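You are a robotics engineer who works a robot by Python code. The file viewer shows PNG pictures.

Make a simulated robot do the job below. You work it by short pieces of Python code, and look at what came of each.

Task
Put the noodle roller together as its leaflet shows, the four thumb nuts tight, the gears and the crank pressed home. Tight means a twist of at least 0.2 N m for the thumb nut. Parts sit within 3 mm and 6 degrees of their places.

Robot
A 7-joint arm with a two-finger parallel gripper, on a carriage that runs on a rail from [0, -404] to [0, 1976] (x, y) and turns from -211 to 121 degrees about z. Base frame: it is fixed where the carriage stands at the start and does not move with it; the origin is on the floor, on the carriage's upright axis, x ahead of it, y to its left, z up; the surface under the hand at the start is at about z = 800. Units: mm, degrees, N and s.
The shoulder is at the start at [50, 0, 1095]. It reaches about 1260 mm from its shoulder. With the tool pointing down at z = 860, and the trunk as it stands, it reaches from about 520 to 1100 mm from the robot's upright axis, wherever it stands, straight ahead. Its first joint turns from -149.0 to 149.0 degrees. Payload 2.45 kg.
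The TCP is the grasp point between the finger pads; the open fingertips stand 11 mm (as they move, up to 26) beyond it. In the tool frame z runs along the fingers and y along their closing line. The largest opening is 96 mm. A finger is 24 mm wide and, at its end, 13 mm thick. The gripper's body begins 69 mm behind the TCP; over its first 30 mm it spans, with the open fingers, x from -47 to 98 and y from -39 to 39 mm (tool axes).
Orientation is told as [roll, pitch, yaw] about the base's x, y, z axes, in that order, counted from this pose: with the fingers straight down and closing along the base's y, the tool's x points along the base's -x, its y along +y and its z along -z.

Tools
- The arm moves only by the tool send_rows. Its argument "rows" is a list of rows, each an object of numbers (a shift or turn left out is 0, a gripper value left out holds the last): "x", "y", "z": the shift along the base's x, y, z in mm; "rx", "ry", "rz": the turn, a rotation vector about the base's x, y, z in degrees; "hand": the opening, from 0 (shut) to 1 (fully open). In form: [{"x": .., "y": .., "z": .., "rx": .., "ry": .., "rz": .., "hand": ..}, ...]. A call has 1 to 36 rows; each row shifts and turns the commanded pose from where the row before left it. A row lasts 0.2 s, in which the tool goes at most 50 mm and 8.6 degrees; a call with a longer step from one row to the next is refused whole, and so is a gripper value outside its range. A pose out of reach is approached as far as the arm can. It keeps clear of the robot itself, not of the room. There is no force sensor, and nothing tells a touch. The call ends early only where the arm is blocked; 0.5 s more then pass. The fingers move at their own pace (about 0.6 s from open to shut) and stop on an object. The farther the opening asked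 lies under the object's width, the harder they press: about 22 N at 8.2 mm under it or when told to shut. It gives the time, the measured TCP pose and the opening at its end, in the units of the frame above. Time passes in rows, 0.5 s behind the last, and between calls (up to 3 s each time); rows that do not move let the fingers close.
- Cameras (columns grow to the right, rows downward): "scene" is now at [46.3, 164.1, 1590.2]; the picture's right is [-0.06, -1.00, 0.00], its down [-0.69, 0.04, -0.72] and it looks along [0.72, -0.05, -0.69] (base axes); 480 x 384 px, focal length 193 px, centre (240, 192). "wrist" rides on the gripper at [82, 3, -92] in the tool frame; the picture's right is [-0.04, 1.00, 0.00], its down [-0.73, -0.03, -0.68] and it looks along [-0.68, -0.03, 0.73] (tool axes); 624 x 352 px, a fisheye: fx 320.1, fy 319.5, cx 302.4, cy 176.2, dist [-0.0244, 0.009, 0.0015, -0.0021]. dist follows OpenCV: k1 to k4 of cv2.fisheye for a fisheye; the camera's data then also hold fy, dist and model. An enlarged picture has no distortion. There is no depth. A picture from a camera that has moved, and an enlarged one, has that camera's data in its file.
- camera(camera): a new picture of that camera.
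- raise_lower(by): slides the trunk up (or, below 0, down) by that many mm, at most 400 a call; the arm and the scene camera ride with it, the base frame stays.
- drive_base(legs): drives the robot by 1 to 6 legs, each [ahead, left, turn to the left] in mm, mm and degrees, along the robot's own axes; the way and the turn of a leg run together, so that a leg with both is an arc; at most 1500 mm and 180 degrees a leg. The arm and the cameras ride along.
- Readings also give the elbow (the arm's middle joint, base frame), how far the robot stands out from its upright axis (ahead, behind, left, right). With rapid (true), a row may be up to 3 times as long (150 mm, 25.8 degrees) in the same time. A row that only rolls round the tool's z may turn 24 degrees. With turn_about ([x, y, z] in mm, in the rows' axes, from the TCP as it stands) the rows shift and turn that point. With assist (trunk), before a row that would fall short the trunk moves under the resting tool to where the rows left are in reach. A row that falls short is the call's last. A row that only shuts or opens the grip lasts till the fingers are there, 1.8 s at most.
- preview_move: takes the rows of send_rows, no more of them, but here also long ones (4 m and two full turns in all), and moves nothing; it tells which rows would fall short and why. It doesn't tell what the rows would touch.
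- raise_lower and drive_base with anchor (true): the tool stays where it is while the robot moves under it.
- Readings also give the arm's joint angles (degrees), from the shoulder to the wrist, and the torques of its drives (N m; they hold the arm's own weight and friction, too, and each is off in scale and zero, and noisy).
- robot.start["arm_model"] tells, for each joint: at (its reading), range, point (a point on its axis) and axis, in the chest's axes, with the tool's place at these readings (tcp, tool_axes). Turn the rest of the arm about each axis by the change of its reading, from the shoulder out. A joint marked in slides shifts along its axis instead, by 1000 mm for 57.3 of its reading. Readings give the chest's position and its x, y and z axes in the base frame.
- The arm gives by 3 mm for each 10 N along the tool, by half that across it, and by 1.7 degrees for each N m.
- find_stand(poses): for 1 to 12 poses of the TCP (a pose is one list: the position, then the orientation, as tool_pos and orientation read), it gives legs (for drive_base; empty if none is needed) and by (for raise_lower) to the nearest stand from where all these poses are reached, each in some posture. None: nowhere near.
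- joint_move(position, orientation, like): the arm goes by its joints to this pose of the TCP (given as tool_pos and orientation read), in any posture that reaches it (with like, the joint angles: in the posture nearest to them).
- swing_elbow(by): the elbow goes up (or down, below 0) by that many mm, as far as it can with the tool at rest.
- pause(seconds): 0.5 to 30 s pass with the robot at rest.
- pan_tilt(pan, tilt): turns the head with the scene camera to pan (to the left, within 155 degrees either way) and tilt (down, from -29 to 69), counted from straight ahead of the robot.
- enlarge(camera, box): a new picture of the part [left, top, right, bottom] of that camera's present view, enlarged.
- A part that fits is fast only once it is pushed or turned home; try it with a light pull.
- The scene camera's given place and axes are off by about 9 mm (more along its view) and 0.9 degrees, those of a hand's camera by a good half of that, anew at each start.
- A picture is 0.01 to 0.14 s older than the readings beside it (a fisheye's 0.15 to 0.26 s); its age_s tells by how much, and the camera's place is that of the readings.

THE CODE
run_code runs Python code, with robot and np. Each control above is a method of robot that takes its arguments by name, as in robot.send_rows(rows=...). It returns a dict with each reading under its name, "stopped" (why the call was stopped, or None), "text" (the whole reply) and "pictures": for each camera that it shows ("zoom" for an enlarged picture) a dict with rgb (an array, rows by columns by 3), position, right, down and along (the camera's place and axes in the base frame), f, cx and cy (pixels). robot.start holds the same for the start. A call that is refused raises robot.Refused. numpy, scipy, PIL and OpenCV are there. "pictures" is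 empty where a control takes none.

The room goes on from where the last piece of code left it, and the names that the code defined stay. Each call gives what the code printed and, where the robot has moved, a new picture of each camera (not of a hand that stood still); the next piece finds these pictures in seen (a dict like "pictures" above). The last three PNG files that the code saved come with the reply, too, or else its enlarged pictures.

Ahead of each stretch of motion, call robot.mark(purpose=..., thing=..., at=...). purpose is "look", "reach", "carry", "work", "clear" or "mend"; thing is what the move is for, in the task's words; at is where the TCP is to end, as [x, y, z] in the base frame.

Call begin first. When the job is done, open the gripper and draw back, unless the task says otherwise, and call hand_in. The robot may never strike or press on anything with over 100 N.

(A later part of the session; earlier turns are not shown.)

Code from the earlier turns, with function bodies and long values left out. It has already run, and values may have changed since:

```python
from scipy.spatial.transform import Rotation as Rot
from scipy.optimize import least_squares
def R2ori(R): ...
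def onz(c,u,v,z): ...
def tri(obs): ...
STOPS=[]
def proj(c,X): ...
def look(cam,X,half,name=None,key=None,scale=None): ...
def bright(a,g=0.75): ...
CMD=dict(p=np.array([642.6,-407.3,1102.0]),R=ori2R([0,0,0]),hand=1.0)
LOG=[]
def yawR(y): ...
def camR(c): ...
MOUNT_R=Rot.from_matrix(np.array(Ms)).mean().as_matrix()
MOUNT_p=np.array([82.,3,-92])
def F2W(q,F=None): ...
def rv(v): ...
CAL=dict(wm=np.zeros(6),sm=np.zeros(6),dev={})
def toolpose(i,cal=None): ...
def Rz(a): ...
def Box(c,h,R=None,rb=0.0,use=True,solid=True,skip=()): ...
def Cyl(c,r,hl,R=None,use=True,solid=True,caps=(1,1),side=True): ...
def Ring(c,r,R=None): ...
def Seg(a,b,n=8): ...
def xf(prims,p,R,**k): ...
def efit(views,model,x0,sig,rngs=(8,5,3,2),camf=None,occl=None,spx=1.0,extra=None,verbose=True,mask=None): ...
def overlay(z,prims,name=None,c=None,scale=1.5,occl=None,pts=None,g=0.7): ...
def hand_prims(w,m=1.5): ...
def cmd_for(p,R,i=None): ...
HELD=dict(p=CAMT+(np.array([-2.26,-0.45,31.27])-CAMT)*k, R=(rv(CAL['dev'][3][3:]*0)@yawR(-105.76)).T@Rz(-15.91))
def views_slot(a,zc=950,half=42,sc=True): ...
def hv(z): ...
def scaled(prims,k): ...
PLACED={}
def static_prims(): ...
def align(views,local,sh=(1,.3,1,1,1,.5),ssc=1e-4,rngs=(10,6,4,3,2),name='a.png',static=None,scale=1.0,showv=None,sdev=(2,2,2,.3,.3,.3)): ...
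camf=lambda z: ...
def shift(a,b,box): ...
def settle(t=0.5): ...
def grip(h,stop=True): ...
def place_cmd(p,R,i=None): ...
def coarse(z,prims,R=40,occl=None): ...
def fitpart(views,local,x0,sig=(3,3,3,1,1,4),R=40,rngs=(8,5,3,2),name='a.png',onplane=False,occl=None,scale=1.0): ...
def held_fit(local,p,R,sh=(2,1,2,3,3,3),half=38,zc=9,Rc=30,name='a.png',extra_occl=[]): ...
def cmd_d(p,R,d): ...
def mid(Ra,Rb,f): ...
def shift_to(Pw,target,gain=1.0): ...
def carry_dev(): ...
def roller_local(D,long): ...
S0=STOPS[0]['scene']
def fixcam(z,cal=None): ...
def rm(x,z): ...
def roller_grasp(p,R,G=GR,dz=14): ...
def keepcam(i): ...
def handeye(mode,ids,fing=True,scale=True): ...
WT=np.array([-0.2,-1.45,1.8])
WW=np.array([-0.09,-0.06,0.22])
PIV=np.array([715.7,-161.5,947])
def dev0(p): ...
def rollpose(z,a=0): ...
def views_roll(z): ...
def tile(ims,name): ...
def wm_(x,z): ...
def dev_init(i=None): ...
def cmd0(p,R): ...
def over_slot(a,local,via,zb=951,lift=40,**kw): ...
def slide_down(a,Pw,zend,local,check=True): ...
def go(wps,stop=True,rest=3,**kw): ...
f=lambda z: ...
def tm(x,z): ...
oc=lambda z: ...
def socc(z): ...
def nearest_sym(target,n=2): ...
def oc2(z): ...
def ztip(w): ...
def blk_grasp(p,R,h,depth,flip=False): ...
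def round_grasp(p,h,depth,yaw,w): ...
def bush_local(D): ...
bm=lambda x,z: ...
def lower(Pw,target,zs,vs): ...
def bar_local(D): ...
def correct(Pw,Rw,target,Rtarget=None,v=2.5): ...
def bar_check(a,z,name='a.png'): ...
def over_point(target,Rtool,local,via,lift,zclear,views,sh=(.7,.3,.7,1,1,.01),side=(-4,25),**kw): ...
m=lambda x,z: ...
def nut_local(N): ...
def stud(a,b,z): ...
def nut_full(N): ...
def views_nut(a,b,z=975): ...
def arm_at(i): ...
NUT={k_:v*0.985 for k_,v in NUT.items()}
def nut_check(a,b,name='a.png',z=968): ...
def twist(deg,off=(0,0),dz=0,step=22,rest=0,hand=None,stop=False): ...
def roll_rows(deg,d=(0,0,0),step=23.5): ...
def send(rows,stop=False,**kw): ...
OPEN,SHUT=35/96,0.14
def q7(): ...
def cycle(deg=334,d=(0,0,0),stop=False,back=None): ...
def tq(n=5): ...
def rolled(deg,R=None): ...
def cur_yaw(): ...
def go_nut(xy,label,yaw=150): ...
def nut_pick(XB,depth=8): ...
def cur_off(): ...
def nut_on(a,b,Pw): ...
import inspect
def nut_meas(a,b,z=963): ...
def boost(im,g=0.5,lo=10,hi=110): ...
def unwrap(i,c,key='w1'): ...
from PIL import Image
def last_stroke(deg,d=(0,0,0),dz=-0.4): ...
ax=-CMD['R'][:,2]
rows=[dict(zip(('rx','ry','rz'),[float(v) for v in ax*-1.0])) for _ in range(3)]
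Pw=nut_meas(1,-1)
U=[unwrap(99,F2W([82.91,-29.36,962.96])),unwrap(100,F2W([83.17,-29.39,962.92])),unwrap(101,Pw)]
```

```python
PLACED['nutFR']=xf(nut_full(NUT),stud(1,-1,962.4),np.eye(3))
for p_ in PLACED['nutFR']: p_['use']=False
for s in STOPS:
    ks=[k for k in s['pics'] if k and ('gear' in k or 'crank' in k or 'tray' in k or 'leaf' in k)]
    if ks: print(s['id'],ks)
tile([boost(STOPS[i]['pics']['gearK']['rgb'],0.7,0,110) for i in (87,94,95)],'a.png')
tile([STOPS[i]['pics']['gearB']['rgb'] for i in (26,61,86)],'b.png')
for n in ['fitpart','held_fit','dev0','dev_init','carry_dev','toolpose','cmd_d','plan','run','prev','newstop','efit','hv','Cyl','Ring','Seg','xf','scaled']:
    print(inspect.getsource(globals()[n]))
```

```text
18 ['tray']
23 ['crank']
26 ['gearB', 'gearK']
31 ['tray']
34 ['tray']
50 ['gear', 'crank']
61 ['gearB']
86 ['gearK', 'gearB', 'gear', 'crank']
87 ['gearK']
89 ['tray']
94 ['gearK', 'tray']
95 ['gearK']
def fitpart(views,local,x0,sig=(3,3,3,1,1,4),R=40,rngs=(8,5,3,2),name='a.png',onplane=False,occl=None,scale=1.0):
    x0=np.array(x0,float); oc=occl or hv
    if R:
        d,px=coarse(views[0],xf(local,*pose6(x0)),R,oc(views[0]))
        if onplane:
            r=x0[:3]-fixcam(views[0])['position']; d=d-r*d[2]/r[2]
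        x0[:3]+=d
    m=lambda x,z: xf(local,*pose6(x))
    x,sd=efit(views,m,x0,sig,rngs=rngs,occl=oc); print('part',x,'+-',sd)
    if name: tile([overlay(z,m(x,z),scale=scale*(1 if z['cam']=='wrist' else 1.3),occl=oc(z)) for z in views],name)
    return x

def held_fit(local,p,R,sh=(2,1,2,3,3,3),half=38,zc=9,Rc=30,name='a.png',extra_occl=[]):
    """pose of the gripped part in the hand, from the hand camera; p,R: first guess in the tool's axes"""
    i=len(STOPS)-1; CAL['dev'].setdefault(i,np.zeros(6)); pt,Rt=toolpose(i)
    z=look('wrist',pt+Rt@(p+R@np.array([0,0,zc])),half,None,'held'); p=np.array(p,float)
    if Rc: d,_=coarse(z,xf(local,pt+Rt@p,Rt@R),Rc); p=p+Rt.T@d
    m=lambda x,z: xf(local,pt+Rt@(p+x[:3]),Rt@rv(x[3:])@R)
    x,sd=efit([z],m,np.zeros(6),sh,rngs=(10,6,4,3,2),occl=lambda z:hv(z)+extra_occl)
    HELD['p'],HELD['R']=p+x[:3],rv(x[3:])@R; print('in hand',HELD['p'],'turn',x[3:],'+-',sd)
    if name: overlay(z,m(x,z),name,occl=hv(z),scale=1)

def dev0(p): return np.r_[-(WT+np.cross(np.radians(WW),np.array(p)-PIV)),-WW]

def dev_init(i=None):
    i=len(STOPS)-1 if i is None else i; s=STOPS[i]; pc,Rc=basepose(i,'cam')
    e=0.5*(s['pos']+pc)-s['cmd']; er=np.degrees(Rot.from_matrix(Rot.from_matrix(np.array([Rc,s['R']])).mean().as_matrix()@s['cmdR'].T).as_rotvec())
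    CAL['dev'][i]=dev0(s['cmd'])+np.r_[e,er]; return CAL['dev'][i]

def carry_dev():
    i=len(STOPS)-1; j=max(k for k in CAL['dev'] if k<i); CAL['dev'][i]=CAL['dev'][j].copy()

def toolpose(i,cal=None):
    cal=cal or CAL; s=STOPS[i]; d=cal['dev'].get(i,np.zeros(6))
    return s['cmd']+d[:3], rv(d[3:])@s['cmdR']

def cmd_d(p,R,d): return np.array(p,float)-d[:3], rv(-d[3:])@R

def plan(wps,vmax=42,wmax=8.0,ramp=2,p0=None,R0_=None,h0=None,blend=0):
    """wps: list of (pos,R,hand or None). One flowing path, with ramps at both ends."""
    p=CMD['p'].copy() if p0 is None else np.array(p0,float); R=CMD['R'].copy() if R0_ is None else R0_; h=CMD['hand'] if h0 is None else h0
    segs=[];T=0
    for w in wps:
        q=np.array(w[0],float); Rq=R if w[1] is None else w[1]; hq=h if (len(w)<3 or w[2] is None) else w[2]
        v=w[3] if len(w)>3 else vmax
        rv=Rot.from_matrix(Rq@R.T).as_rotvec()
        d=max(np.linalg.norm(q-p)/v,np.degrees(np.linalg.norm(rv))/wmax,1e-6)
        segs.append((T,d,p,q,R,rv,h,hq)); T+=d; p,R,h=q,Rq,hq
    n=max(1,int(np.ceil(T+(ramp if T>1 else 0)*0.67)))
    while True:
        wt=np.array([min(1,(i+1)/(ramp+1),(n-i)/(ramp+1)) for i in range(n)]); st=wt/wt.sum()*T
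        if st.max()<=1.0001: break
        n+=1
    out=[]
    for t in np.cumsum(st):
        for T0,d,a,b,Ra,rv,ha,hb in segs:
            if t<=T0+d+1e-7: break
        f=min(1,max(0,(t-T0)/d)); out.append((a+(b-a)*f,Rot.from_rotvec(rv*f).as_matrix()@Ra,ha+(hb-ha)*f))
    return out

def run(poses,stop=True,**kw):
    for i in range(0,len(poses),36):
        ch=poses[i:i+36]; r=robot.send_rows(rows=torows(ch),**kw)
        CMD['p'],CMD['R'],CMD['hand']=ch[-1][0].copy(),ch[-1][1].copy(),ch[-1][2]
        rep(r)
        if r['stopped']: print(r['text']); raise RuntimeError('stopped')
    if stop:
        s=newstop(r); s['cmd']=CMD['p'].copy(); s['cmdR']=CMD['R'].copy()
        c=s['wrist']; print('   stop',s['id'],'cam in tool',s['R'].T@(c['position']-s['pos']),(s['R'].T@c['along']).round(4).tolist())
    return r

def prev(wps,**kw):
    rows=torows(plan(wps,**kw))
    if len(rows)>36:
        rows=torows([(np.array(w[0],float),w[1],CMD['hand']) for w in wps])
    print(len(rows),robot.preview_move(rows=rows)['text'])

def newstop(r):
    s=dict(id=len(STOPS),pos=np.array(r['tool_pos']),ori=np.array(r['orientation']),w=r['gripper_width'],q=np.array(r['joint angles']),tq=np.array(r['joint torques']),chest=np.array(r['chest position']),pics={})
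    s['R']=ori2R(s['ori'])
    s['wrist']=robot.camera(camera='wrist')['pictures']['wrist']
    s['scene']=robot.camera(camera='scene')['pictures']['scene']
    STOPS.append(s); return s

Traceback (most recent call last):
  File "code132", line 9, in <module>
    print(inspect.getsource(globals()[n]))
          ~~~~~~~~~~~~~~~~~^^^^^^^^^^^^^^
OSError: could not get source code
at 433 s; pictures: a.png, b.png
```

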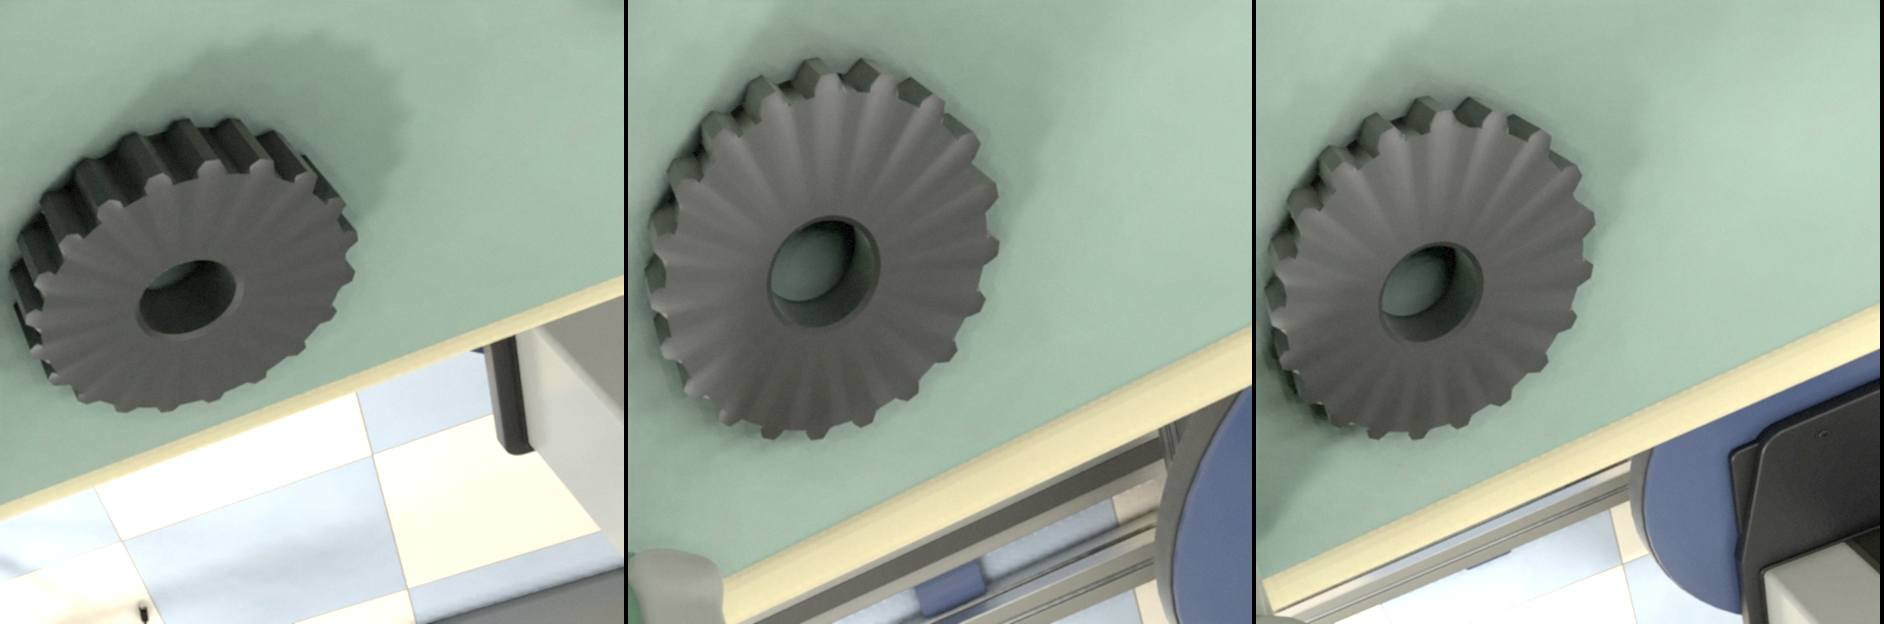

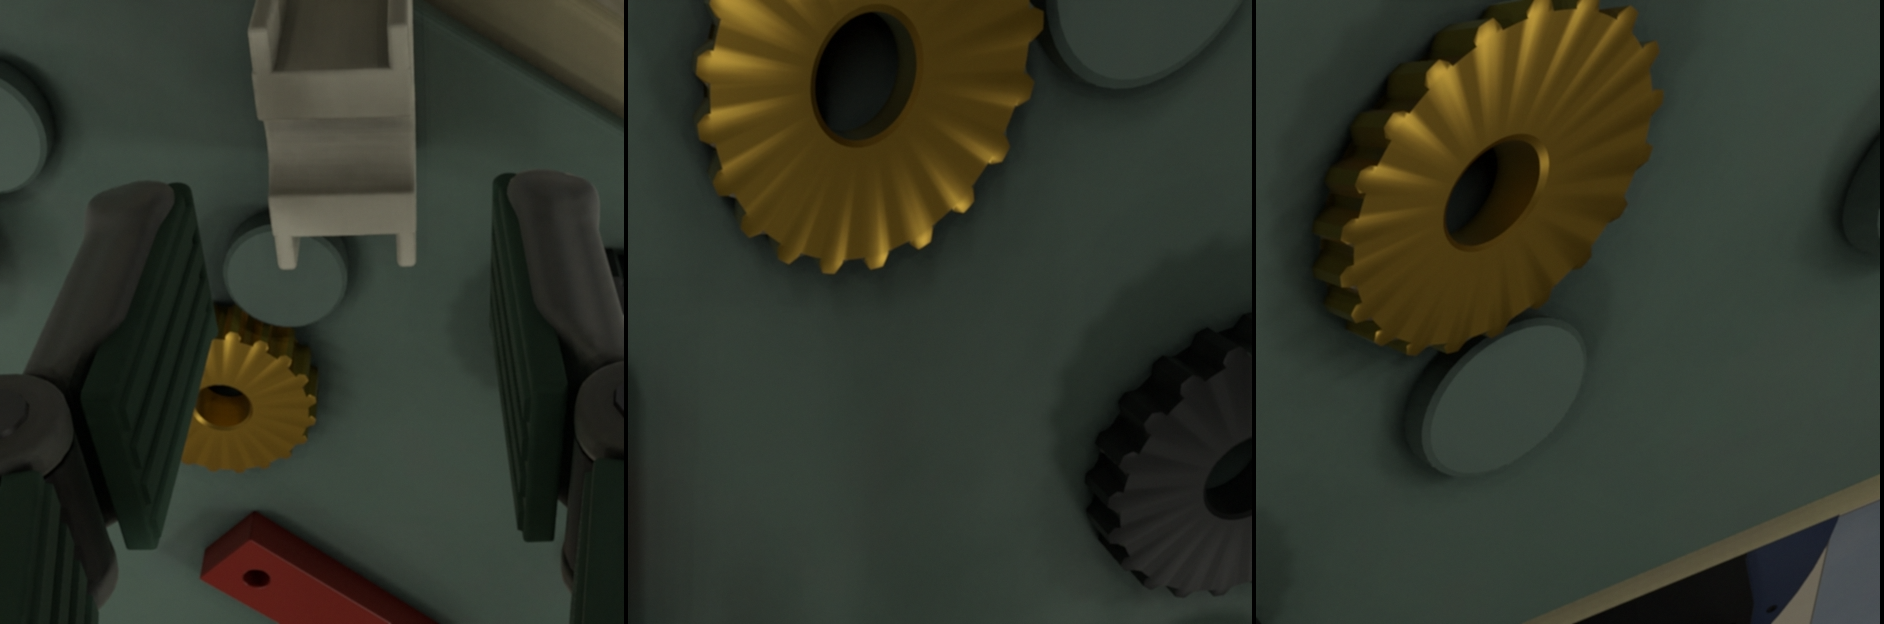

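```python
GE=dict(Rt=22.0,Rr=20.0,wt=0.6,wr=1.5,T=12.0,rc=7.2,rb=6.4)
def gear_local(G,bottom=True,n=2,ph=0):
    """origin: centre of the top (outer) face, z out of that face; tooth 0 on +x"""
    P=[Cyl([0,0,-G['T']/2],G['Rr']-0.3,G['T']/2-0.05,use=False),Ring([0,0,0],G['rc'])]
    for k in range(20):
        R=Rz(k*18+ph); R2=Rz(k*18+18+ph)
        pts=[R@[G['Rr'],-G['wr'],0],R@[G['Rt'],-G['wt'],0],R@[G['Rt'],G['wt'],0],R@[G['Rr'],G['wr'],0],R2@[G['Rr'],-G['wr'],0]]
        for j,(a,b) in enumerate(zip(pts[:-1],pts[1:])):
            P.append(Seg(a,b,1 if j==1 else n))
            if bottom and j<3: P.append(Seg(a-[0,0,G['T']],b-[0,0,G['T']],1))
        if bottom: P.append(Box(R@[(G['Rr']+G['Rt'])/2-0.5,0,-G['T']/2],[(G['Rt']-G['Rr'])/2+0.3,G['wt']*0.9,G['T']/2-0.1],R,use=False))
    return P
z94=STOPS[94]['pics']['gearK']; c=fixcam(z94)
for zz in (812,815,818):
    C=onz(c,825-628,271,zz); tips=np.array([onz(c,u-628,v,zz) for u,v in [(830,73),(997,247),(817,438),(660,303)]]); print(zz,C,np.linalg.norm(tips-C,axis=1),np.degrees(np.arctan2(*(tips-C)[:,[1,0]].T))%18)
print(tri([(fixcam(STOPS[87]['pics']['gearK']),190,300),(c,197,271),(fixcam(STOPS[95]['pics']['gearK']),1431-1256,292)]))
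print(onz(c,867-628,59,802.8), onz(c,882-628,75,815))
```

```text
812 [575.57 403.25 812.  ] [21.63 21.37 22.24 21.15] [14.4  13.11 13.04 16.12]
815 [576.72 403.44 815.  ] [21.21 20.96 21.81 20.74] [14.4  13.11 13.04 16.12]
818 [577.87 403.64 818.  ] [20.8  20.55 21.38 20.34] [14.4  13.11 13.04 16.12]
(array([578.28, 403.82, 817.63]), [0.21, 0.55, 0.61])
[592.44 389.85 802.8 ] [593.27 390.63 815.  ]
at 433 s; pictures: none, as the robot has not moved
```

```python
def gear_fit(views,x0,G,sigG=(1,1,.3,.3,3,.5),sigp=(3,3,2,4),name='a.png',sv=0.8,rngs=(12,8,5,3,2),zb=802.8):
    ids=[id(v) for v in views]; keys=['Rt','Rr','wt','wr','T','rc']; nv=len(views)
    def model(x,z):
        g=dict(G,**dict(zip(keys,x[4:10]))); j=ids.index(id(z))
        return xf(gear_local(g),np.r_[x[:2],x[2]+g['T']]+x[10+3*j:13+3*j],Rz(x[3]))
    X0=np.r_[x0[0],x0[1],zb,x0[2],[G[k] for k in keys],np.zeros(3*nv)]; S=np.r_[sigp[0],sigp[1],0.5,sigp[3],sigG,np.full(3*nv,sv)]
    x,sd=efit(views,model,X0,S,rngs=rngs,occl=hv); print(x[:10],sd[:10],'\n',x[10:].reshape(-1,3))
    tile([overlay(z,model(x,z),occl=hv(z),scale=1,g=0.5) for z in views],name)
    return x,dict(G,**dict(zip(keys,x[4:10])))
GE=dict(Rt=21.2,Rr=19.6,wt=0.6,wr=1.4,T=13.0,rc=6.9,rb=6.3)
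xK,GK=gear_fit([STOPS[i]['pics']['gearK'] for i in (94,95,87)],(577,403.5,14),GE)
```

```text
fit (stop,n,med px) [(94, 173, 0.36), (95, 175, 0.27), (87, 186, 0.42)]
[576.1  403.84 803.01  13.97  21.75  20.38   0.84   1.79  10.67   6.39] [0.57 0.46 0.48 0.04 0.1  0.09 0.02 0.04 0.09 0.03] 
 [[-0.36 -0.03 -0.44]
 [ 0.9  -0.03  0.33]
 [-0.6   0.08  0.64]]
at 433 s; pictures: a.png
```

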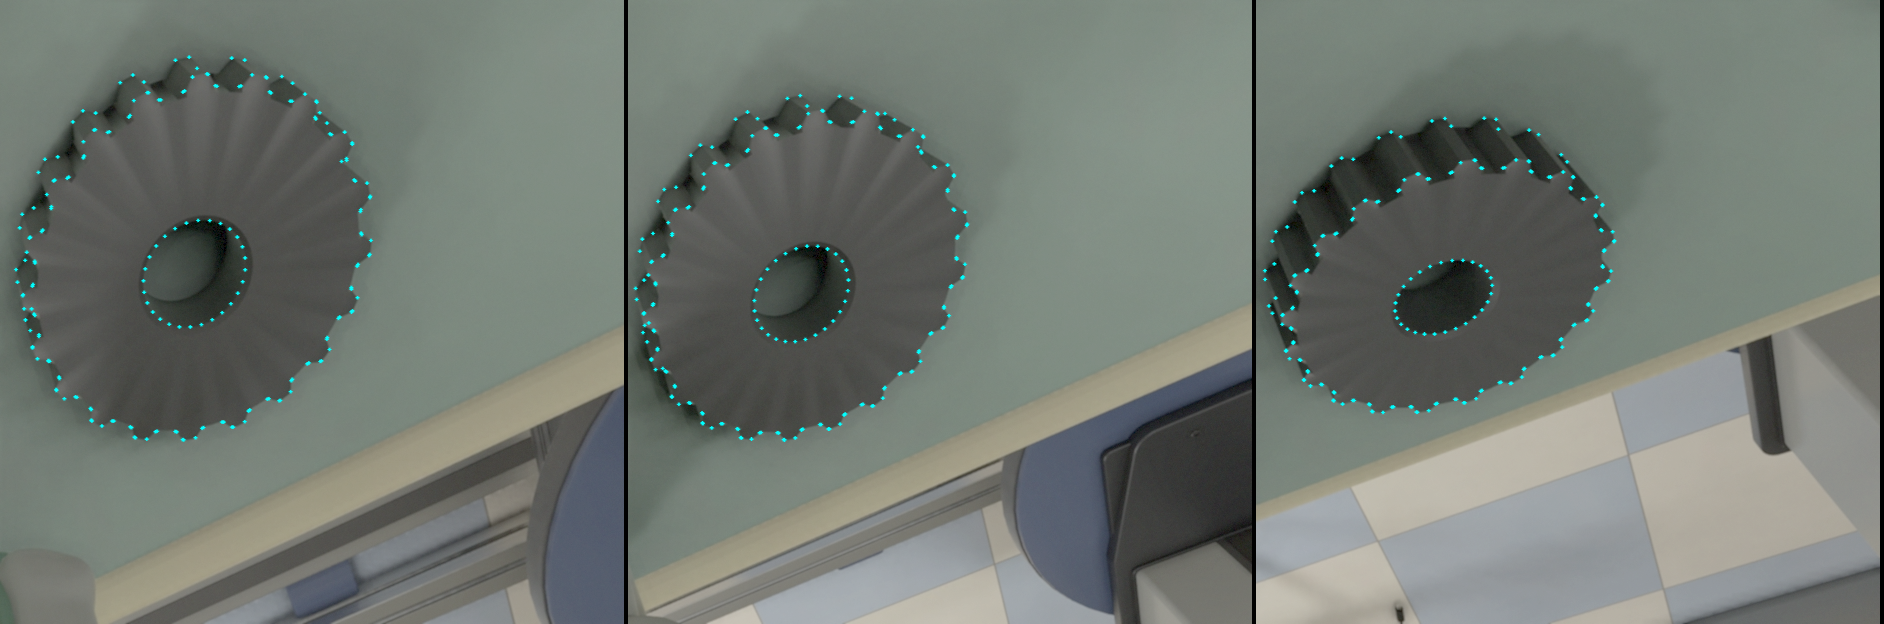

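```python
ims=[]
for j,i in enumerate((94,95,87)):
    z=STOPS[i]['pics']['gearK']; top=np.r_[xK[:2],xK[2]+GK['T']]+xK[10+3*j:13+3*j]
    P=[Ring(top-[0,0,dz],r_) for dz,r_ in((0,7.0),(0.7,6.3),(10.67-0.7,6.3),(14.7,6.3))]
    im=overlay(z,P,scale=2,occl=[],g=0.45); u,v=(proj(fixcam(z),top)[0]*2).astype(int); ims.append(im[v-220:v+180,u-220:u+180])
tile(ims,'b.png')
for i in (61,86): print(i,i in CAL['dev'])
print(onz(fixcam(STOPS[86]['pics']['gearB']),1496-1256,192,813.7),onz(fixcam(STOPS[61]['pics']['gearB']),867-628,75,813.7))
print(tri([(fixcam(STOPS[86]['pics']['gearB']),1496-1256,192),(fixcam(STOPS[61]['pics']['gearB']),867-628,75),(fixcam(STOPS[26]['pics']['gearB']),222,407)]))
c=fixcam(STOPS[61]['pics']['gearB']); C=onz(c,867-628,75,813.7); tips=np.array([onz(c,u-628,v,813.7) for u,v in [(833,272),(877,267),(966,210),(698,65)]]); print(np.linalg.norm(tips-C,axis=1),np.degrees(np.arctan2(*(tips-C)[:,[1,0]].T))%18)
```

```text
61 True
86 True
[631.85 335.11 813.7 ] [632.45 336.55 813.7 ]
(array([632.6 , 335.84, 815.12]), [0.17, 0.55, 0.56])
[21.81 21.87 21.8  21.66] [ 0.14 16.48 14.74 17.41]
at 433 s; pictures: b.png
```

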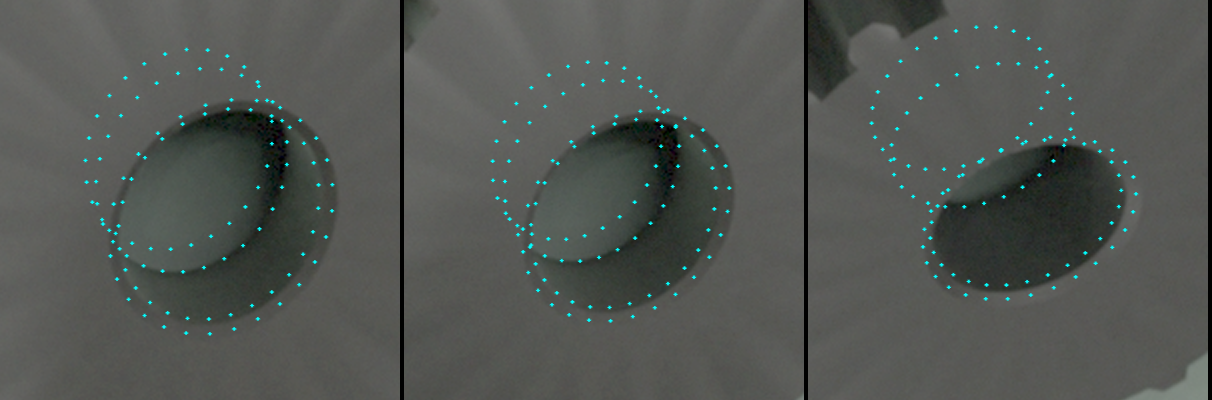

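```python
AM=robot.start['arm_model']; print(AM)
r=robot.pause(seconds=0.5) if False else None
print(LOG[-1]['r'].keys()); print({k:v for k,v in LOG[-1]['r'].items() if 'chest' in k or 'stand' in k or 'base' in k or 'elbow' in k})
```

```text
{'at': [34.51, 107.29, 9.2, 7.61, 0.0, -107.29, -34.51], 'range': [[-147.0, 147.0], [38.0, 138.0], [0.0, 17.0], [0.0, 17.0], [-164.0, 164.0], [-115.0, 115.0], [-172.0, 172.0]], 'point': [[50.0, 0.0, -130.0], [50.0, 0.0, 0.0], [443.8, -270.8, 148.8], [564.0, -353.4, 194.2], [564.0, -353.4, 194.2], [642.7, -407.5, 223.9], [642.7, -407.5, 158.9]], 'axis': [[0.0, 0.0, -1.0], [-0.5665, -0.824, 0.0], [0.7868, -0.5409, 0.2973], [0.7868, -0.5409, 0.2973], [0.7868, -0.5409, 0.2973], [-0.5666, -0.824, 0.0], [0.0, -0.0001, -1.0]], 'slides': [False, False, True, True, False, False, False], 'tcp': [642.7, -407.5, 7.3], 'tool_axes': [[-1.0, 0.0, 0.0], [0.0, 1.0, -0.0001], [0.0, -0.0001, -1.0]]}
dict_keys(['stopped', 'text', 'time', 'tool_pos', 'orientation', 'gripper_width', 'joint angles', 'joint torques', 'elbow', 'trunk travel left (down, up)', 'robot x, y, heading', 'stands out', 'chest position', 'chest axes', 'head pan, tilt'])
{'elbow': [696.5, -179.6, 1196.8], 'stands out': [899.0, 267.0, 2186.0, 614.0], 'chest position': [-0.1, 0.0, 1094.7], 'chest axes': [[1.0, 0.0, 0.0], [0.0, 1.0, 0.0002], [0.0, -0.0002, 1.0]]}
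at 433 s; pictures: none, as the robot has not moved
```

```python
print(LOG[-1]['r']['text'])
def FK(q,chest=(0,0,1094.7),pts=False):
    R=np.eye(3); t=np.zeros(3); out=[]
    for j in range(7):
        d=q[j]-AM['at'][j]; ax=np.array(AM['axis'][j]); ax=ax/np.linalg.norm(ax); p=np.array(AM['point'][j])
        out.append(R@p+t+chest)
        if AM['slides'][j]: t=t+R@(ax*d*1000/57.296)
        else:
            Rj=rv(ax*d); t=t+R@(p-Rj@p); R=R@Rj
    P=R@np.array(AM['tcp'])+t+chest; Rt=R@np.array(AM['tool_axes']).T
    return (P,Rt,out) if pts else (P,Rt)
def IK(p,R,q0,chest):
    def ex(x): return np.r_[x[:3],x[2],x[3:]]
    def f(x):
        P,Rt=FK(ex(x),chest); return np.r_[P-p,np.degrees(Rot.from_matrix(Rt@R.T).as_rotvec())*5]
    x=least_squares(f,np.r_[q0[:3],q0[4:]],method='lm').x; return ex(x)
print(FK(STOPS[-1]['q']),STOPS[-1]['pos'])
AH=F2W([1,0,0])-F2W([0,0,0]); BH=F2W([0,1,0])-F2W([0,0,0]); ZH=np.array([0,0,1.])
RH=np.c_[ZH,np.cross(AH,ZH),AH]; print(RH,np.linalg.det(RH),R2ori(RH))
def path_q(W,q0,chest,n=8):
    q=np.array(q0,float); out=[]
    for (pa,Ra),(pb,Rb) in zip(W[:-1],W[1:]):
        for f in np.linspace(0,1,n+1)[1:]:
            q=IK(np.array(pa)+(np.array(pb)-pa)*f,mid(Ra,Rb,f),q,chest); out.append(q)
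    return np.array(out)
for y0 in (200,280,350,420):
    ch=np.array([0,y0,1094.7]); Rg=yawR(180); pg=np.array([632,336,830.])
    q0=IK(pg,Rg,[0,90,5,5,0,-90,-170],ch)
    W=[(pg,Rg),(pg+[0,0,100],Rg),(np.array([560,100,960.]),mid(Rg,RH,0.45)),(F2W([-200,0,872]),RH),(F2W([-120,0,872]),RH)]
    Q=path_q(W,q0,ch); print(y0,q0.round(0),'\n',Q[[7,11,15,19,23,31]].round(1))
```

```text
time: 433.3
tool_pos: [791.6, -207.1, 992.5]
orientation: [0.4, 0.3, 174.7]
gripper_width: 26.9
joint angles: [15.4, 98.5, 9.1, 9.1, -0.4, -98.2, 169.8]
joint torques: [0.42, 22.18, 7.12, 4.53, 0.93, -0.36, -0.14]
elbow: [696.5, -179.6, 1196.8]
trunk travel left (down, up): [-600.0, 110.0]
robot x, y, heading: [0.4, 1.4, -0.1]
stands out: [899.0, 267.0, 2186.0, 614.0]
chest position: [-0.1, 0.0, 1094.7]
chest axes: [[1.0, 0.0, 0.0], [0.0, 1.0, 0.0002], [0.0, -0.0002, 1.0]]
head pan, tilt: [-3.7, 43.9]
(array([ 792.12, -205.99,  993.05]), array([[ 1.  , -0.09,  0.  ],
       [-0.09, -1.  , -0.01],
       [ 0.  ,  0.01, -1.  ]])) [ 791.6 -207.1  992.5]
solution.py:74: UserWarning: Gimbal lock detected. Setting third angle to zero since it is not possible to uniquely determine all angles.
[[ 0.   -0.18  0.98]
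 [ 0.   -0.98 -0.18]
 [ 1.    0.    0.  ]] 0.9999999999999883 [-169.5   90.     0. ]
200 [ -13.   85.    4.    4.    0.  -85. -167.] 
 [[ -13.2   95.     4.     4.     0.   -95.  -166.8]
 [  -3.2   96.5    0.4    0.4   -3.3  -76.5 -174.7]
 [  12.5   94.5   -2.3   -2.3    4.3  -54.2 -189.9]
 [  31.8   75.8   -2.9   -2.9   60.9  -24.2 -250.6]
 [  48.1   59.9   -0.5   -0.5  123.1  -46.8 -313.6]
 [  41.9   63.6    1.2    1.2  126.1  -40.1 -313.6]]
280 [  -5.   85.    4.    4.    0.  -85. -175.] 
 [[  -5.5   95.1    3.6    3.6    0.   -95.1 -174.5]
 [   6.5   96.4    0.5    0.5    0.1  -76.2 -184.7]
 [  23.7   94.2   -1.6   -1.6   12.9  -55.6 -203.4]
 [  41.7   77.4   -1.6   -1.6   64.   -33.5 -256.8]
 [  55.    63.5    1.1    1.1  114.5  -50.3 -305.5]
 [  48.6   66.3    2.7    2.7  117.2  -43.9 -305.5]]
350 [   1.   85.    4.    4.    0.  -85. -181.] 
 [[   1.4   95.1    3.6    3.6    0.   -95.1 -181.4]
 [  14.7   96.3    0.9    0.9    3.   -76.2 -193.1]
 [  32.1   93.9   -0.6   -0.6   18.9  -57.6 -213.2]
 [  48.5   78.8   -0.2   -0.2   64.8  -40.1 -259.5]
 [  59.6   66.2    2.6    2.6  109.3  -53.1 -300.3]
 [  53.4   68.3    4.1    4.1  111.7  -47.1 -300.3]]
420 [   8.   85.    4.    4.    0.  -85. -188.] 
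 [[   8.2   95.     3.7    3.7    0.   -95.  -188.2]
 [  22.4   96.     1.5    1.5    5.7  -76.5 -200.9]
 [  39.2   93.6    0.5    0.5   23.5  -59.8 -221.1]
 [  53.8   80.     1.4    1.4   65.   -45.3 -261.2]
 [  63.1   68.5    4.3    4.3  105.6  -55.6 -296.3]
 [  57.2   70.2    5.7    5.7  107.7  -49.8 -296.3]]
at 433 s; pictures: none, as the robot has not moved
```

```python
print(WT,WW,PIV,cur_off())
robot.mark(purpose='clear',thing='thumb nut 4',at=[float(v) for v in CMD['p']+[0,0,30]])
grip(38/96,stop=False)
XG=np.array([632.3,335.8,813.7])
robot.mark(purpose='reach',thing='brass gear',at=[632.3,335.8,829.5])
P0=CMD['p'].copy(); Ra=CMD['R'].copy(); Rb=yawR(188)
pb=np.array([631,337-380,1010.])
go([(P0+[0,0,28],mid(Ra,Rb,0.15),None,22),(P0+[-30,35,38],mid(Ra,Rb,0.4)),(np.array([680,-90,1030.]),mid(Ra,Rb,0.85),58/96),(pb,Rb)],stop=False)
e_before=np.array(LOG[-1]['r']['tool_pos'])-CMD['p']; ch0=np.array(LOG[-1]['r']['chest position'])
r=robot.drive_base(legs=[[0,380,0]]); print(r['text'])
```

```text
[-0.2  -1.45  1.8 ] [-0.09 -0.06  0.22] [ 715.7 -161.5  947. ] [ 0.83 -4.3  -6.51 -0.59 -0.25  0.05]
t 434.2 pos [791.3, -205.2, 991.3] ori [-0.2, 0.2, 174.7] w 37.9 err [ 1.17 -2.79 -7.81] [ 0.27 -0.16  0.08] stopped None
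   q [15.5, 98.4, 9.1, 9.1, 0.1, -98.3, 169.8] tq [2.19, 21.16, 8.23, 5.03, 0.18, -0.05, -0.15] chest [-0.1, 0.2, 1094.7]
t 436.8 pos [632.1, -45.1, 1003.6] ori [0.2, 0.1, -172.3] w 57.9 err [ 1.1 -2.1 -6.4] [-0.18 -0.13 -0.3 ] stopped None
   q [4.6, 102.1, 3.9, 3.9, -0.1, -101.9, 167.7] tq [0.58, 16.93, 10.21, 6.57, 0.08, 0.14, -0.02] chest [-0.1, 0.2, 1094.7]
time: 439.3
tool_pos: [632.2, 336.6, 1004.4]
orientation: [0.2, 0.2, -172.0]
gripper_width: 57.9
joint angles: [4.5, 102.1, 3.9, 3.9, -0.2, -101.9, 167.7]
joint torques: [1.66, 16.04, 8.82, 6.59, 0.16, -0.04, -0.12]
elbow: [534.5, 345.5, 1200.0]
trunk travel left (down, up): [-600.0, 110.0]
robot x, y, heading: [-1.1, 382.6, 0.3]
stands out: [740.0, 267.0, 1805.0, 996.0]
chest position: [-0.3, 380.4, 1095.3]
chest axes: [[1.0, 0.0043, -0.0001], [-0.0043, 1.0, 0.0001], [0.0001, -0.0001, 1.0]]
head pan, tilt: [-3.7, 43.9]
at 439 s; pictures: scene, wrist
```

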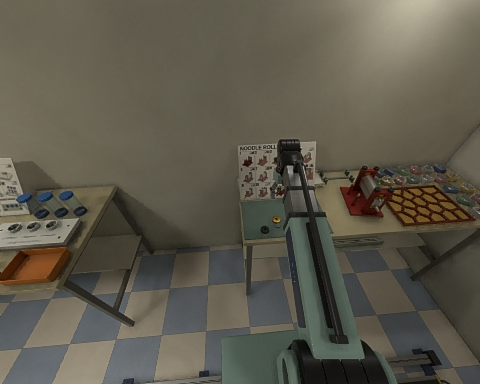

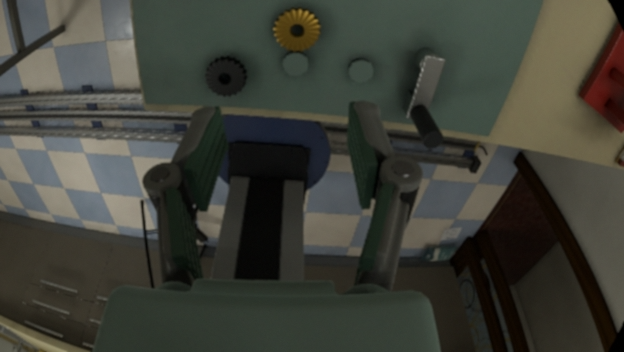

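```python
CMD['p']=CMD['p']+[0,380.3,0]
r=settle(0.5); s=STOPS[-1]
S0_old=S0; sm_old=CAL['sm'].copy(); print(sm_old)
cams=[robot.camera(camera='scene')['pictures']['scene'] for _ in range(1)]
print(s['scene']['position'],s['scene']['along'],S0['position'],S0['along'])
S0=dict(S0_old); S0['position']=S0_old['position']+[0,380.3,0]
_fix_old=fixcam
def fixcam(z,cal=None):
    cal=cal or CAL; c=dict(z)
    if z['cam']=='wrist':
        p,R=toolpose(z['stop'],cal); c['position']=p+R@(MOUNT_p+cal['wm'][:3]); Rc=R@rv(cal['wm'][3:])@MOUNT_R
    else:
        old=z['position'][1]<300; base=S0_old if old else S0; sm=sm_old if old else cal['sm']
        zs=STOPS[z['stop']]['scene']; dR=camR(z)@camR(zs).T
        c['position']=base['position']+sm[:3]; Rc=rv(sm[3:])@dR@camR(base)
    c['right'],c['down'],c['along']=Rc.T; return c
dev_init()
vs=[look('scene',F2W([0,10,890]),150,None,'frame'),look('scene',[604,370,812],70,None,'gear')]
print(np.abs(camR(vs[0])-camR(s['scene'])).max())
vw=[look('wrist',[632,336,812],45,None,'gearB'),look('wrist',[576,404,812],45,None,'gearK'),look('wrist',[595,207,840],75,None,'crank')]
tile([overlay(vs[0],static_prims(),scale=1.6,occl=[]),vw[2]['rgb']],'a.png')
```

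```text
t 439.8 pos [633.0, 337.5, 1004.7] ori [0.2, 0.2, -172.0] w 57.9 err [ 2.   0.2 -5.3] [-0.17 -0.23 -0.  ] stopped None
   q [4.6, 102.1, 3.9, 3.9, -0.1, -101.9, 167.7] tq [0.84, 15.71, 10.96, 7.41, 0.22, 0.07, -0.06] chest [-0.4, 381.9, 1094.5]
   stop 102
[-5.79  9.23 -2.99  0.97 -0.09 -1.  ]
[  45.5  545.5 1590.2] [ 0.72 -0.04 -0.69] [  46.3  164.1 1590.2] [ 0.72 -0.05 -0.69]
0.0
at 440 s; pictures: scene, wrist, a.png
```

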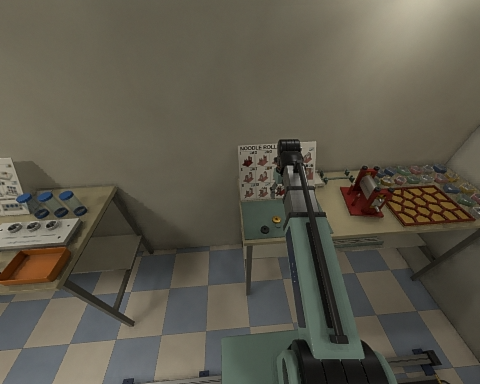

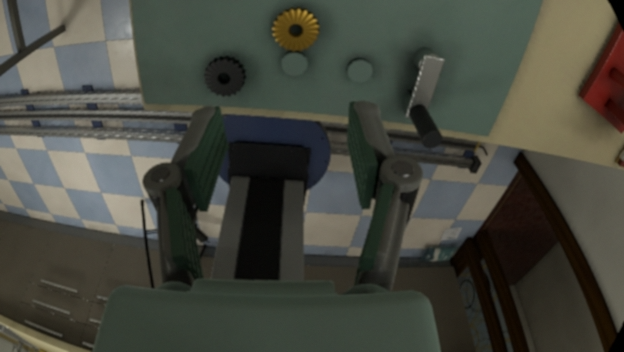

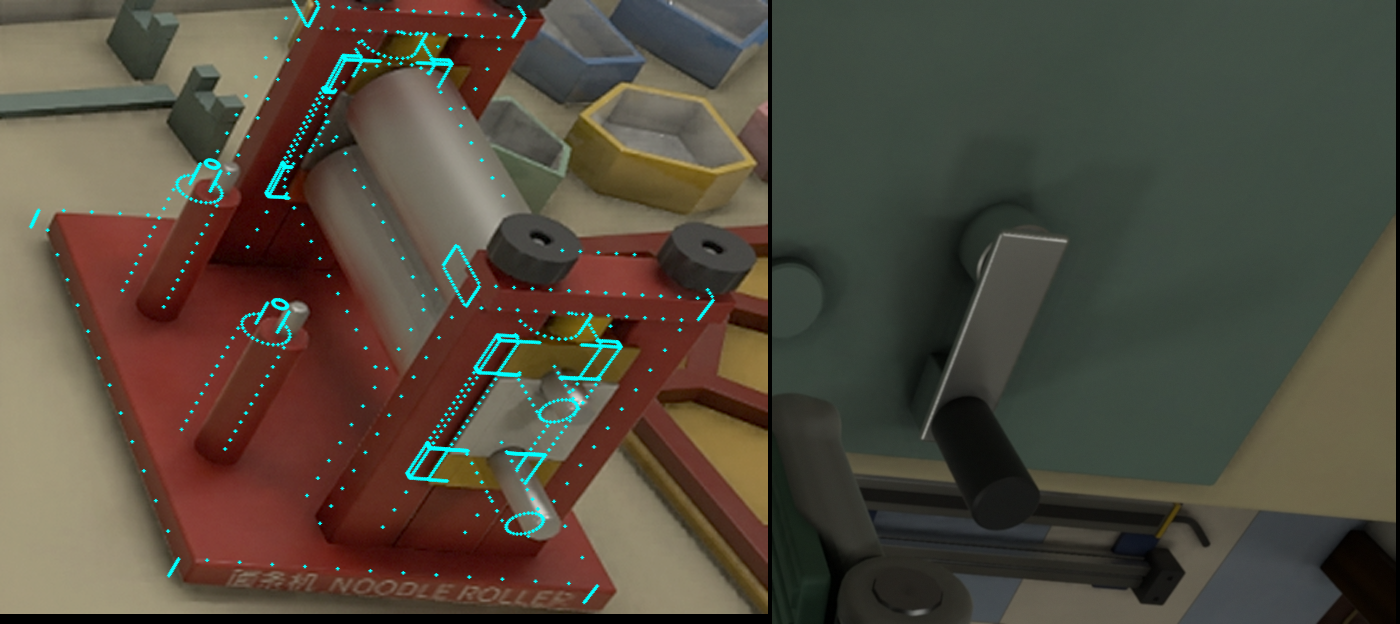

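```python
GE=dict(GK); GE['rc']=7.0
def gear_prims(G=None,bottom=True):
    G=G or GE
    return [q for q in gear_local(G,bottom) if q['t']!='ring']
GB=np.array([632.3,335.8,813.7,17.]); GKp=np.array([576.1,403.8,813.7,14.])
gp=lambda g:xf(gear_prims(),g[:3],Rz(g[3]))
vs[0]=look('scene',F2W([-10,10,895]),175,None,'frame')
stat=static_prims()+gp(GB)+gp(GKp)
d,px=coarse(vs[0],static_prims(),24,[]); print(d,px)
sm0=CAL['sm'].copy(); sm0[:3]-=d
camf=lambda x,z: fixcam(z,dict(CAL,sm=x))
x,sd=efit(vs[:1],lambda x,z:stat,sm0,(6,6,6,.5,.5,.5),rngs=(6,4,3,2),camf=camf,occl=lambda z:[]); print(x,sd)
CAL['sm']=x
tile([overlay(v,stat,scale=1.6,occl=[]) for v in vs],'a.png')
```

```text
[-1.66 -7.41 -1.22] (10, 2)
fit (stop,n,med px) [(102, 1502, 0.55)]
[-6.38 14.59 -5.62  0.79 -0.14 -0.75] [0.89 1.06 1.36 0.07 0.05 0.05]
at 440 s; pictures: a.png
```

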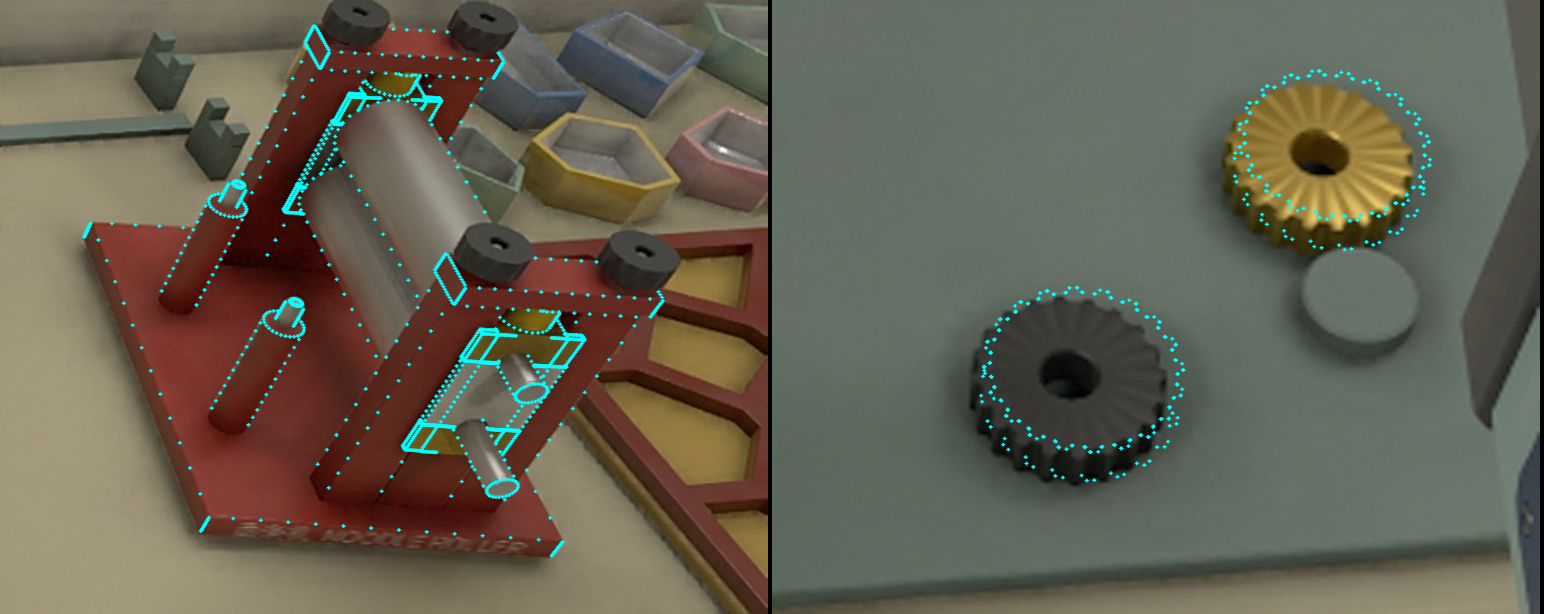

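```python
XB=fitpart([vw[0]],gear_prims(),np.r_[GB[:3],0,0,17],sig=(3,3,2,.01,.01,3),name=None,R=40,onplane=True)
th=XB[5]-9; yaw=180+th; print('yaw',yaw)
pg=np.r_[XB[:2],813.7-9+ztip(43)]; Rg=yawR(yaw); p,R=cmd_for(pg-Rg@[0,-0.45,0],Rg); R=yawR(R2ori(R)[2]); print(p,R2ori(R))
go([(p+[0,0,60],R),(p+[0,0,30],R,None,20)]); dev_init()
v1=look('wrist',XB[:3],34,None,'gearB'); v2=look('wrist',[595,207,840],75,None,'crank')
XB=fitpart([v1],gear_prims(),XB,sig=(2,2,2,.01,.01,2),name='a.png',R=30,onplane=True)
```

```text
fit (stop,n,med px) [(102, 161, 0.38)]
part [630.89 337.21 810.82  -0.     0.    16.89] +- [0.08 0.02 0.28 0.01 0.01 0.07]
yaw 187.88934540138914
[627.44 335.07 836.58] [   0.      0.   -171.89]
t 441.9 pos [628.5, 334.5, 858.8] ori [0.2, 0.2, -172.0] w 57.9 err [ 1.06 -0.57 -7.78] [-0.17 -0.23 -0.11] stopped None
   q [4.8, 88.2, 3.5, 3.5, -0.1, -87.9, 167.5] tq [1.84, 15.86, 0.72, 0.07, 0.1, 0.03, 0.01] chest [-0.4, 382.0, 1094.5]
   stop 103 cam in tool [ 82.3    3.36 -92.8 ] [-0.6777, -0.0279, 0.7348]
fit (stop,n,med px) [(103, 161, 0.45)]
part [631.08 336.75 812.56   0.     0.    16.85] +- [0.07 0.02 0.13 0.01 0.01 0.06]
at 442 s; pictures: scene, wrist, a.png
```

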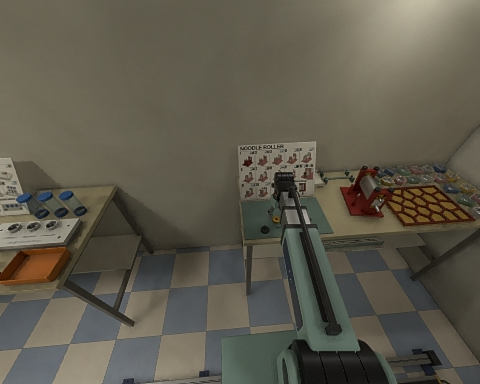

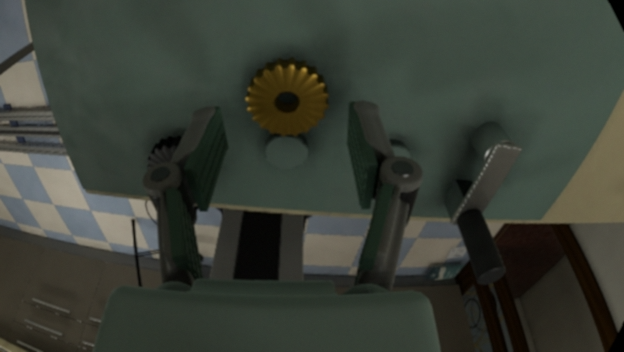

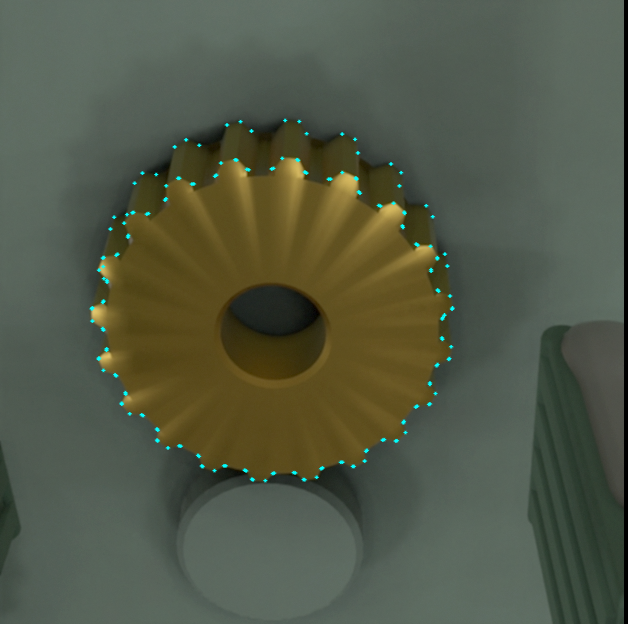

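```python
def gear_pick(XB,depth=8.7):
    pg=np.r_[XB[:2],XB[2]-depth+ztip(43)]; pt,Rt=toolpose(len(STOPS)-1); pg=pg-Rt@[0,-0.45,0]; p,_=cmd_for(pg,Rt); R=CMD['R']; print(p,CMD['p'])
    assert np.linalg.norm(p[:2]-CMD['p'][:2])<8
    go([(p+[0,0,16],R,None,15),(p,R,None,12)],stop=False); r=grip(30/96); dev_init(); assert 40<r['gripper_width']<46
    pt,Rt=toolpose(len(STOPS)-1); Rg=Rt.T@Rz(XB[5]); 
    held_fit(gear_prims(),[0,-0.45,ztip(43)-depth],Rg,sh=(2,1,2,.5,.5,3),zc=-3,half=34,Rc=20,name='b.png')
    print('predicted in hand',Rt.T@(XB[:3]-pt), 'gear axis in tool',HELD['R'][:,2],'tooth 0 at',np.degrees(np.arctan2(HELD['R'][1,0],HELD['R'][0,0])))
gear_pick(XB)
v2=look('wrist',[595,207,840],75,None,'crank')
```

```text
[627.86 335.08 837.34] [627.44 335.07 866.58]
t 443.6 pos [629.7, 333.6, 831.4] ori [0.2, 0.2, -172.0] w 57.9 err [ 1.84 -1.48 -5.94] [-0.17 -0.23 -0.11] stopped None
   q [4.8, 85.4, 3.5, 3.5, -0.1, -85.2, 167.5] tq [0.93, 16.36, -1.61, -1.11, 0.22, -0.07, -0.17] chest [-0.4, 382.0, 1094.5]
t 444.6 pos [629.7, 333.8, 833.9] ori [0.1, 0.1, -172.0] w 39.8 err [ 1.84 -1.28 -3.44] [-0.09 -0.11 -0.11] stopped None
   q [4.9, 85.5, 3.5, 3.5, 0.0, -85.5, 167.4] tq [1.25, 14.39, 1.75, 1.29, -0.3, 0.47, -0.11] chest [-0.8, 382.1, 1094.5]
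   stop 104
Traceback (most recent call last):
  File "code143", line 8, in <module>
    gear_pick(XB)
    ~~~~~~~~~^^^^
  File "code143", line 4, in gear_pick
    go([(p+[0,0,16],R,None,15),(p,R,None,12)],stop=False); r=grip(30/96); dev_init(); assert 40<r['gripper_width']<46
                                                                                             ^^^^^^^^^^^^^^^^^^^^^^^^
AssertionError
at 445 s; pictures: scene, wrist
```

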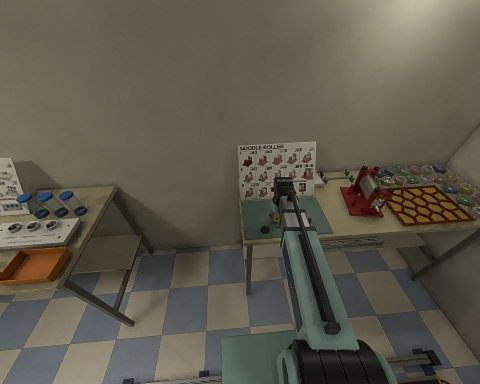

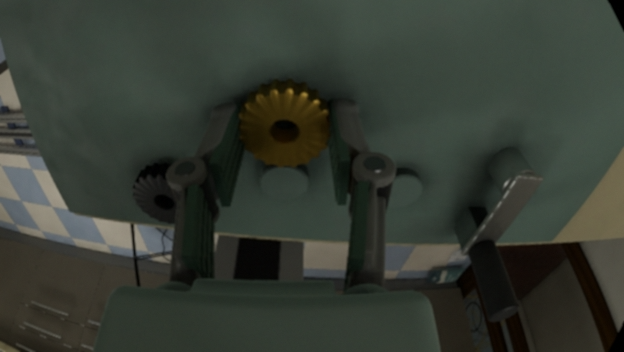

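```python
pt,Rt=toolpose(104); print(pt, CAL['dev'][103],CAL['dev'][104]); Rg=Rt.T@Rz(XB[5]); print('predicted',Rt.T@(XB[:3]-pt))
held_fit(gear_prims(),Rt.T@(XB[:3]-pt),Rg,sh=(2,1,2,.5,.5,3),zc=-3,half=34,Rc=20,name='b.png')
print('gear axis in tool',HELD['R'][:,2],'tooth 0 at',np.degrees(np.arctan2(HELD['R'][1,0],HELD['R'][0,0])))
v2=look('wrist',[595,207,840],75,None,'crank'); v3=look('scene',XB[:3],45,None,'gear')
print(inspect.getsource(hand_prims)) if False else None
tile([overlay(STOPS[104]['pics']['held'],xf(hand_prims(STOPS[104]['w']+1,0.3),pt,Rt,use=True),occl=[],scale=1),bright(v3['rgb'],0.7)],'a.png')
```

```text
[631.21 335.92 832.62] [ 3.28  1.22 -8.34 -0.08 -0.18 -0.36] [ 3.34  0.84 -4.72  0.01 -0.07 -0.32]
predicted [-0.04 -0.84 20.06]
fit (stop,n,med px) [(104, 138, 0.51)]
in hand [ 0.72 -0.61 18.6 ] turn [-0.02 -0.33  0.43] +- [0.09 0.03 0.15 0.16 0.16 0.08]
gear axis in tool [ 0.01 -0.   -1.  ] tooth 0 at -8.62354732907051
at 445 s; pictures: b.png, a.png
```

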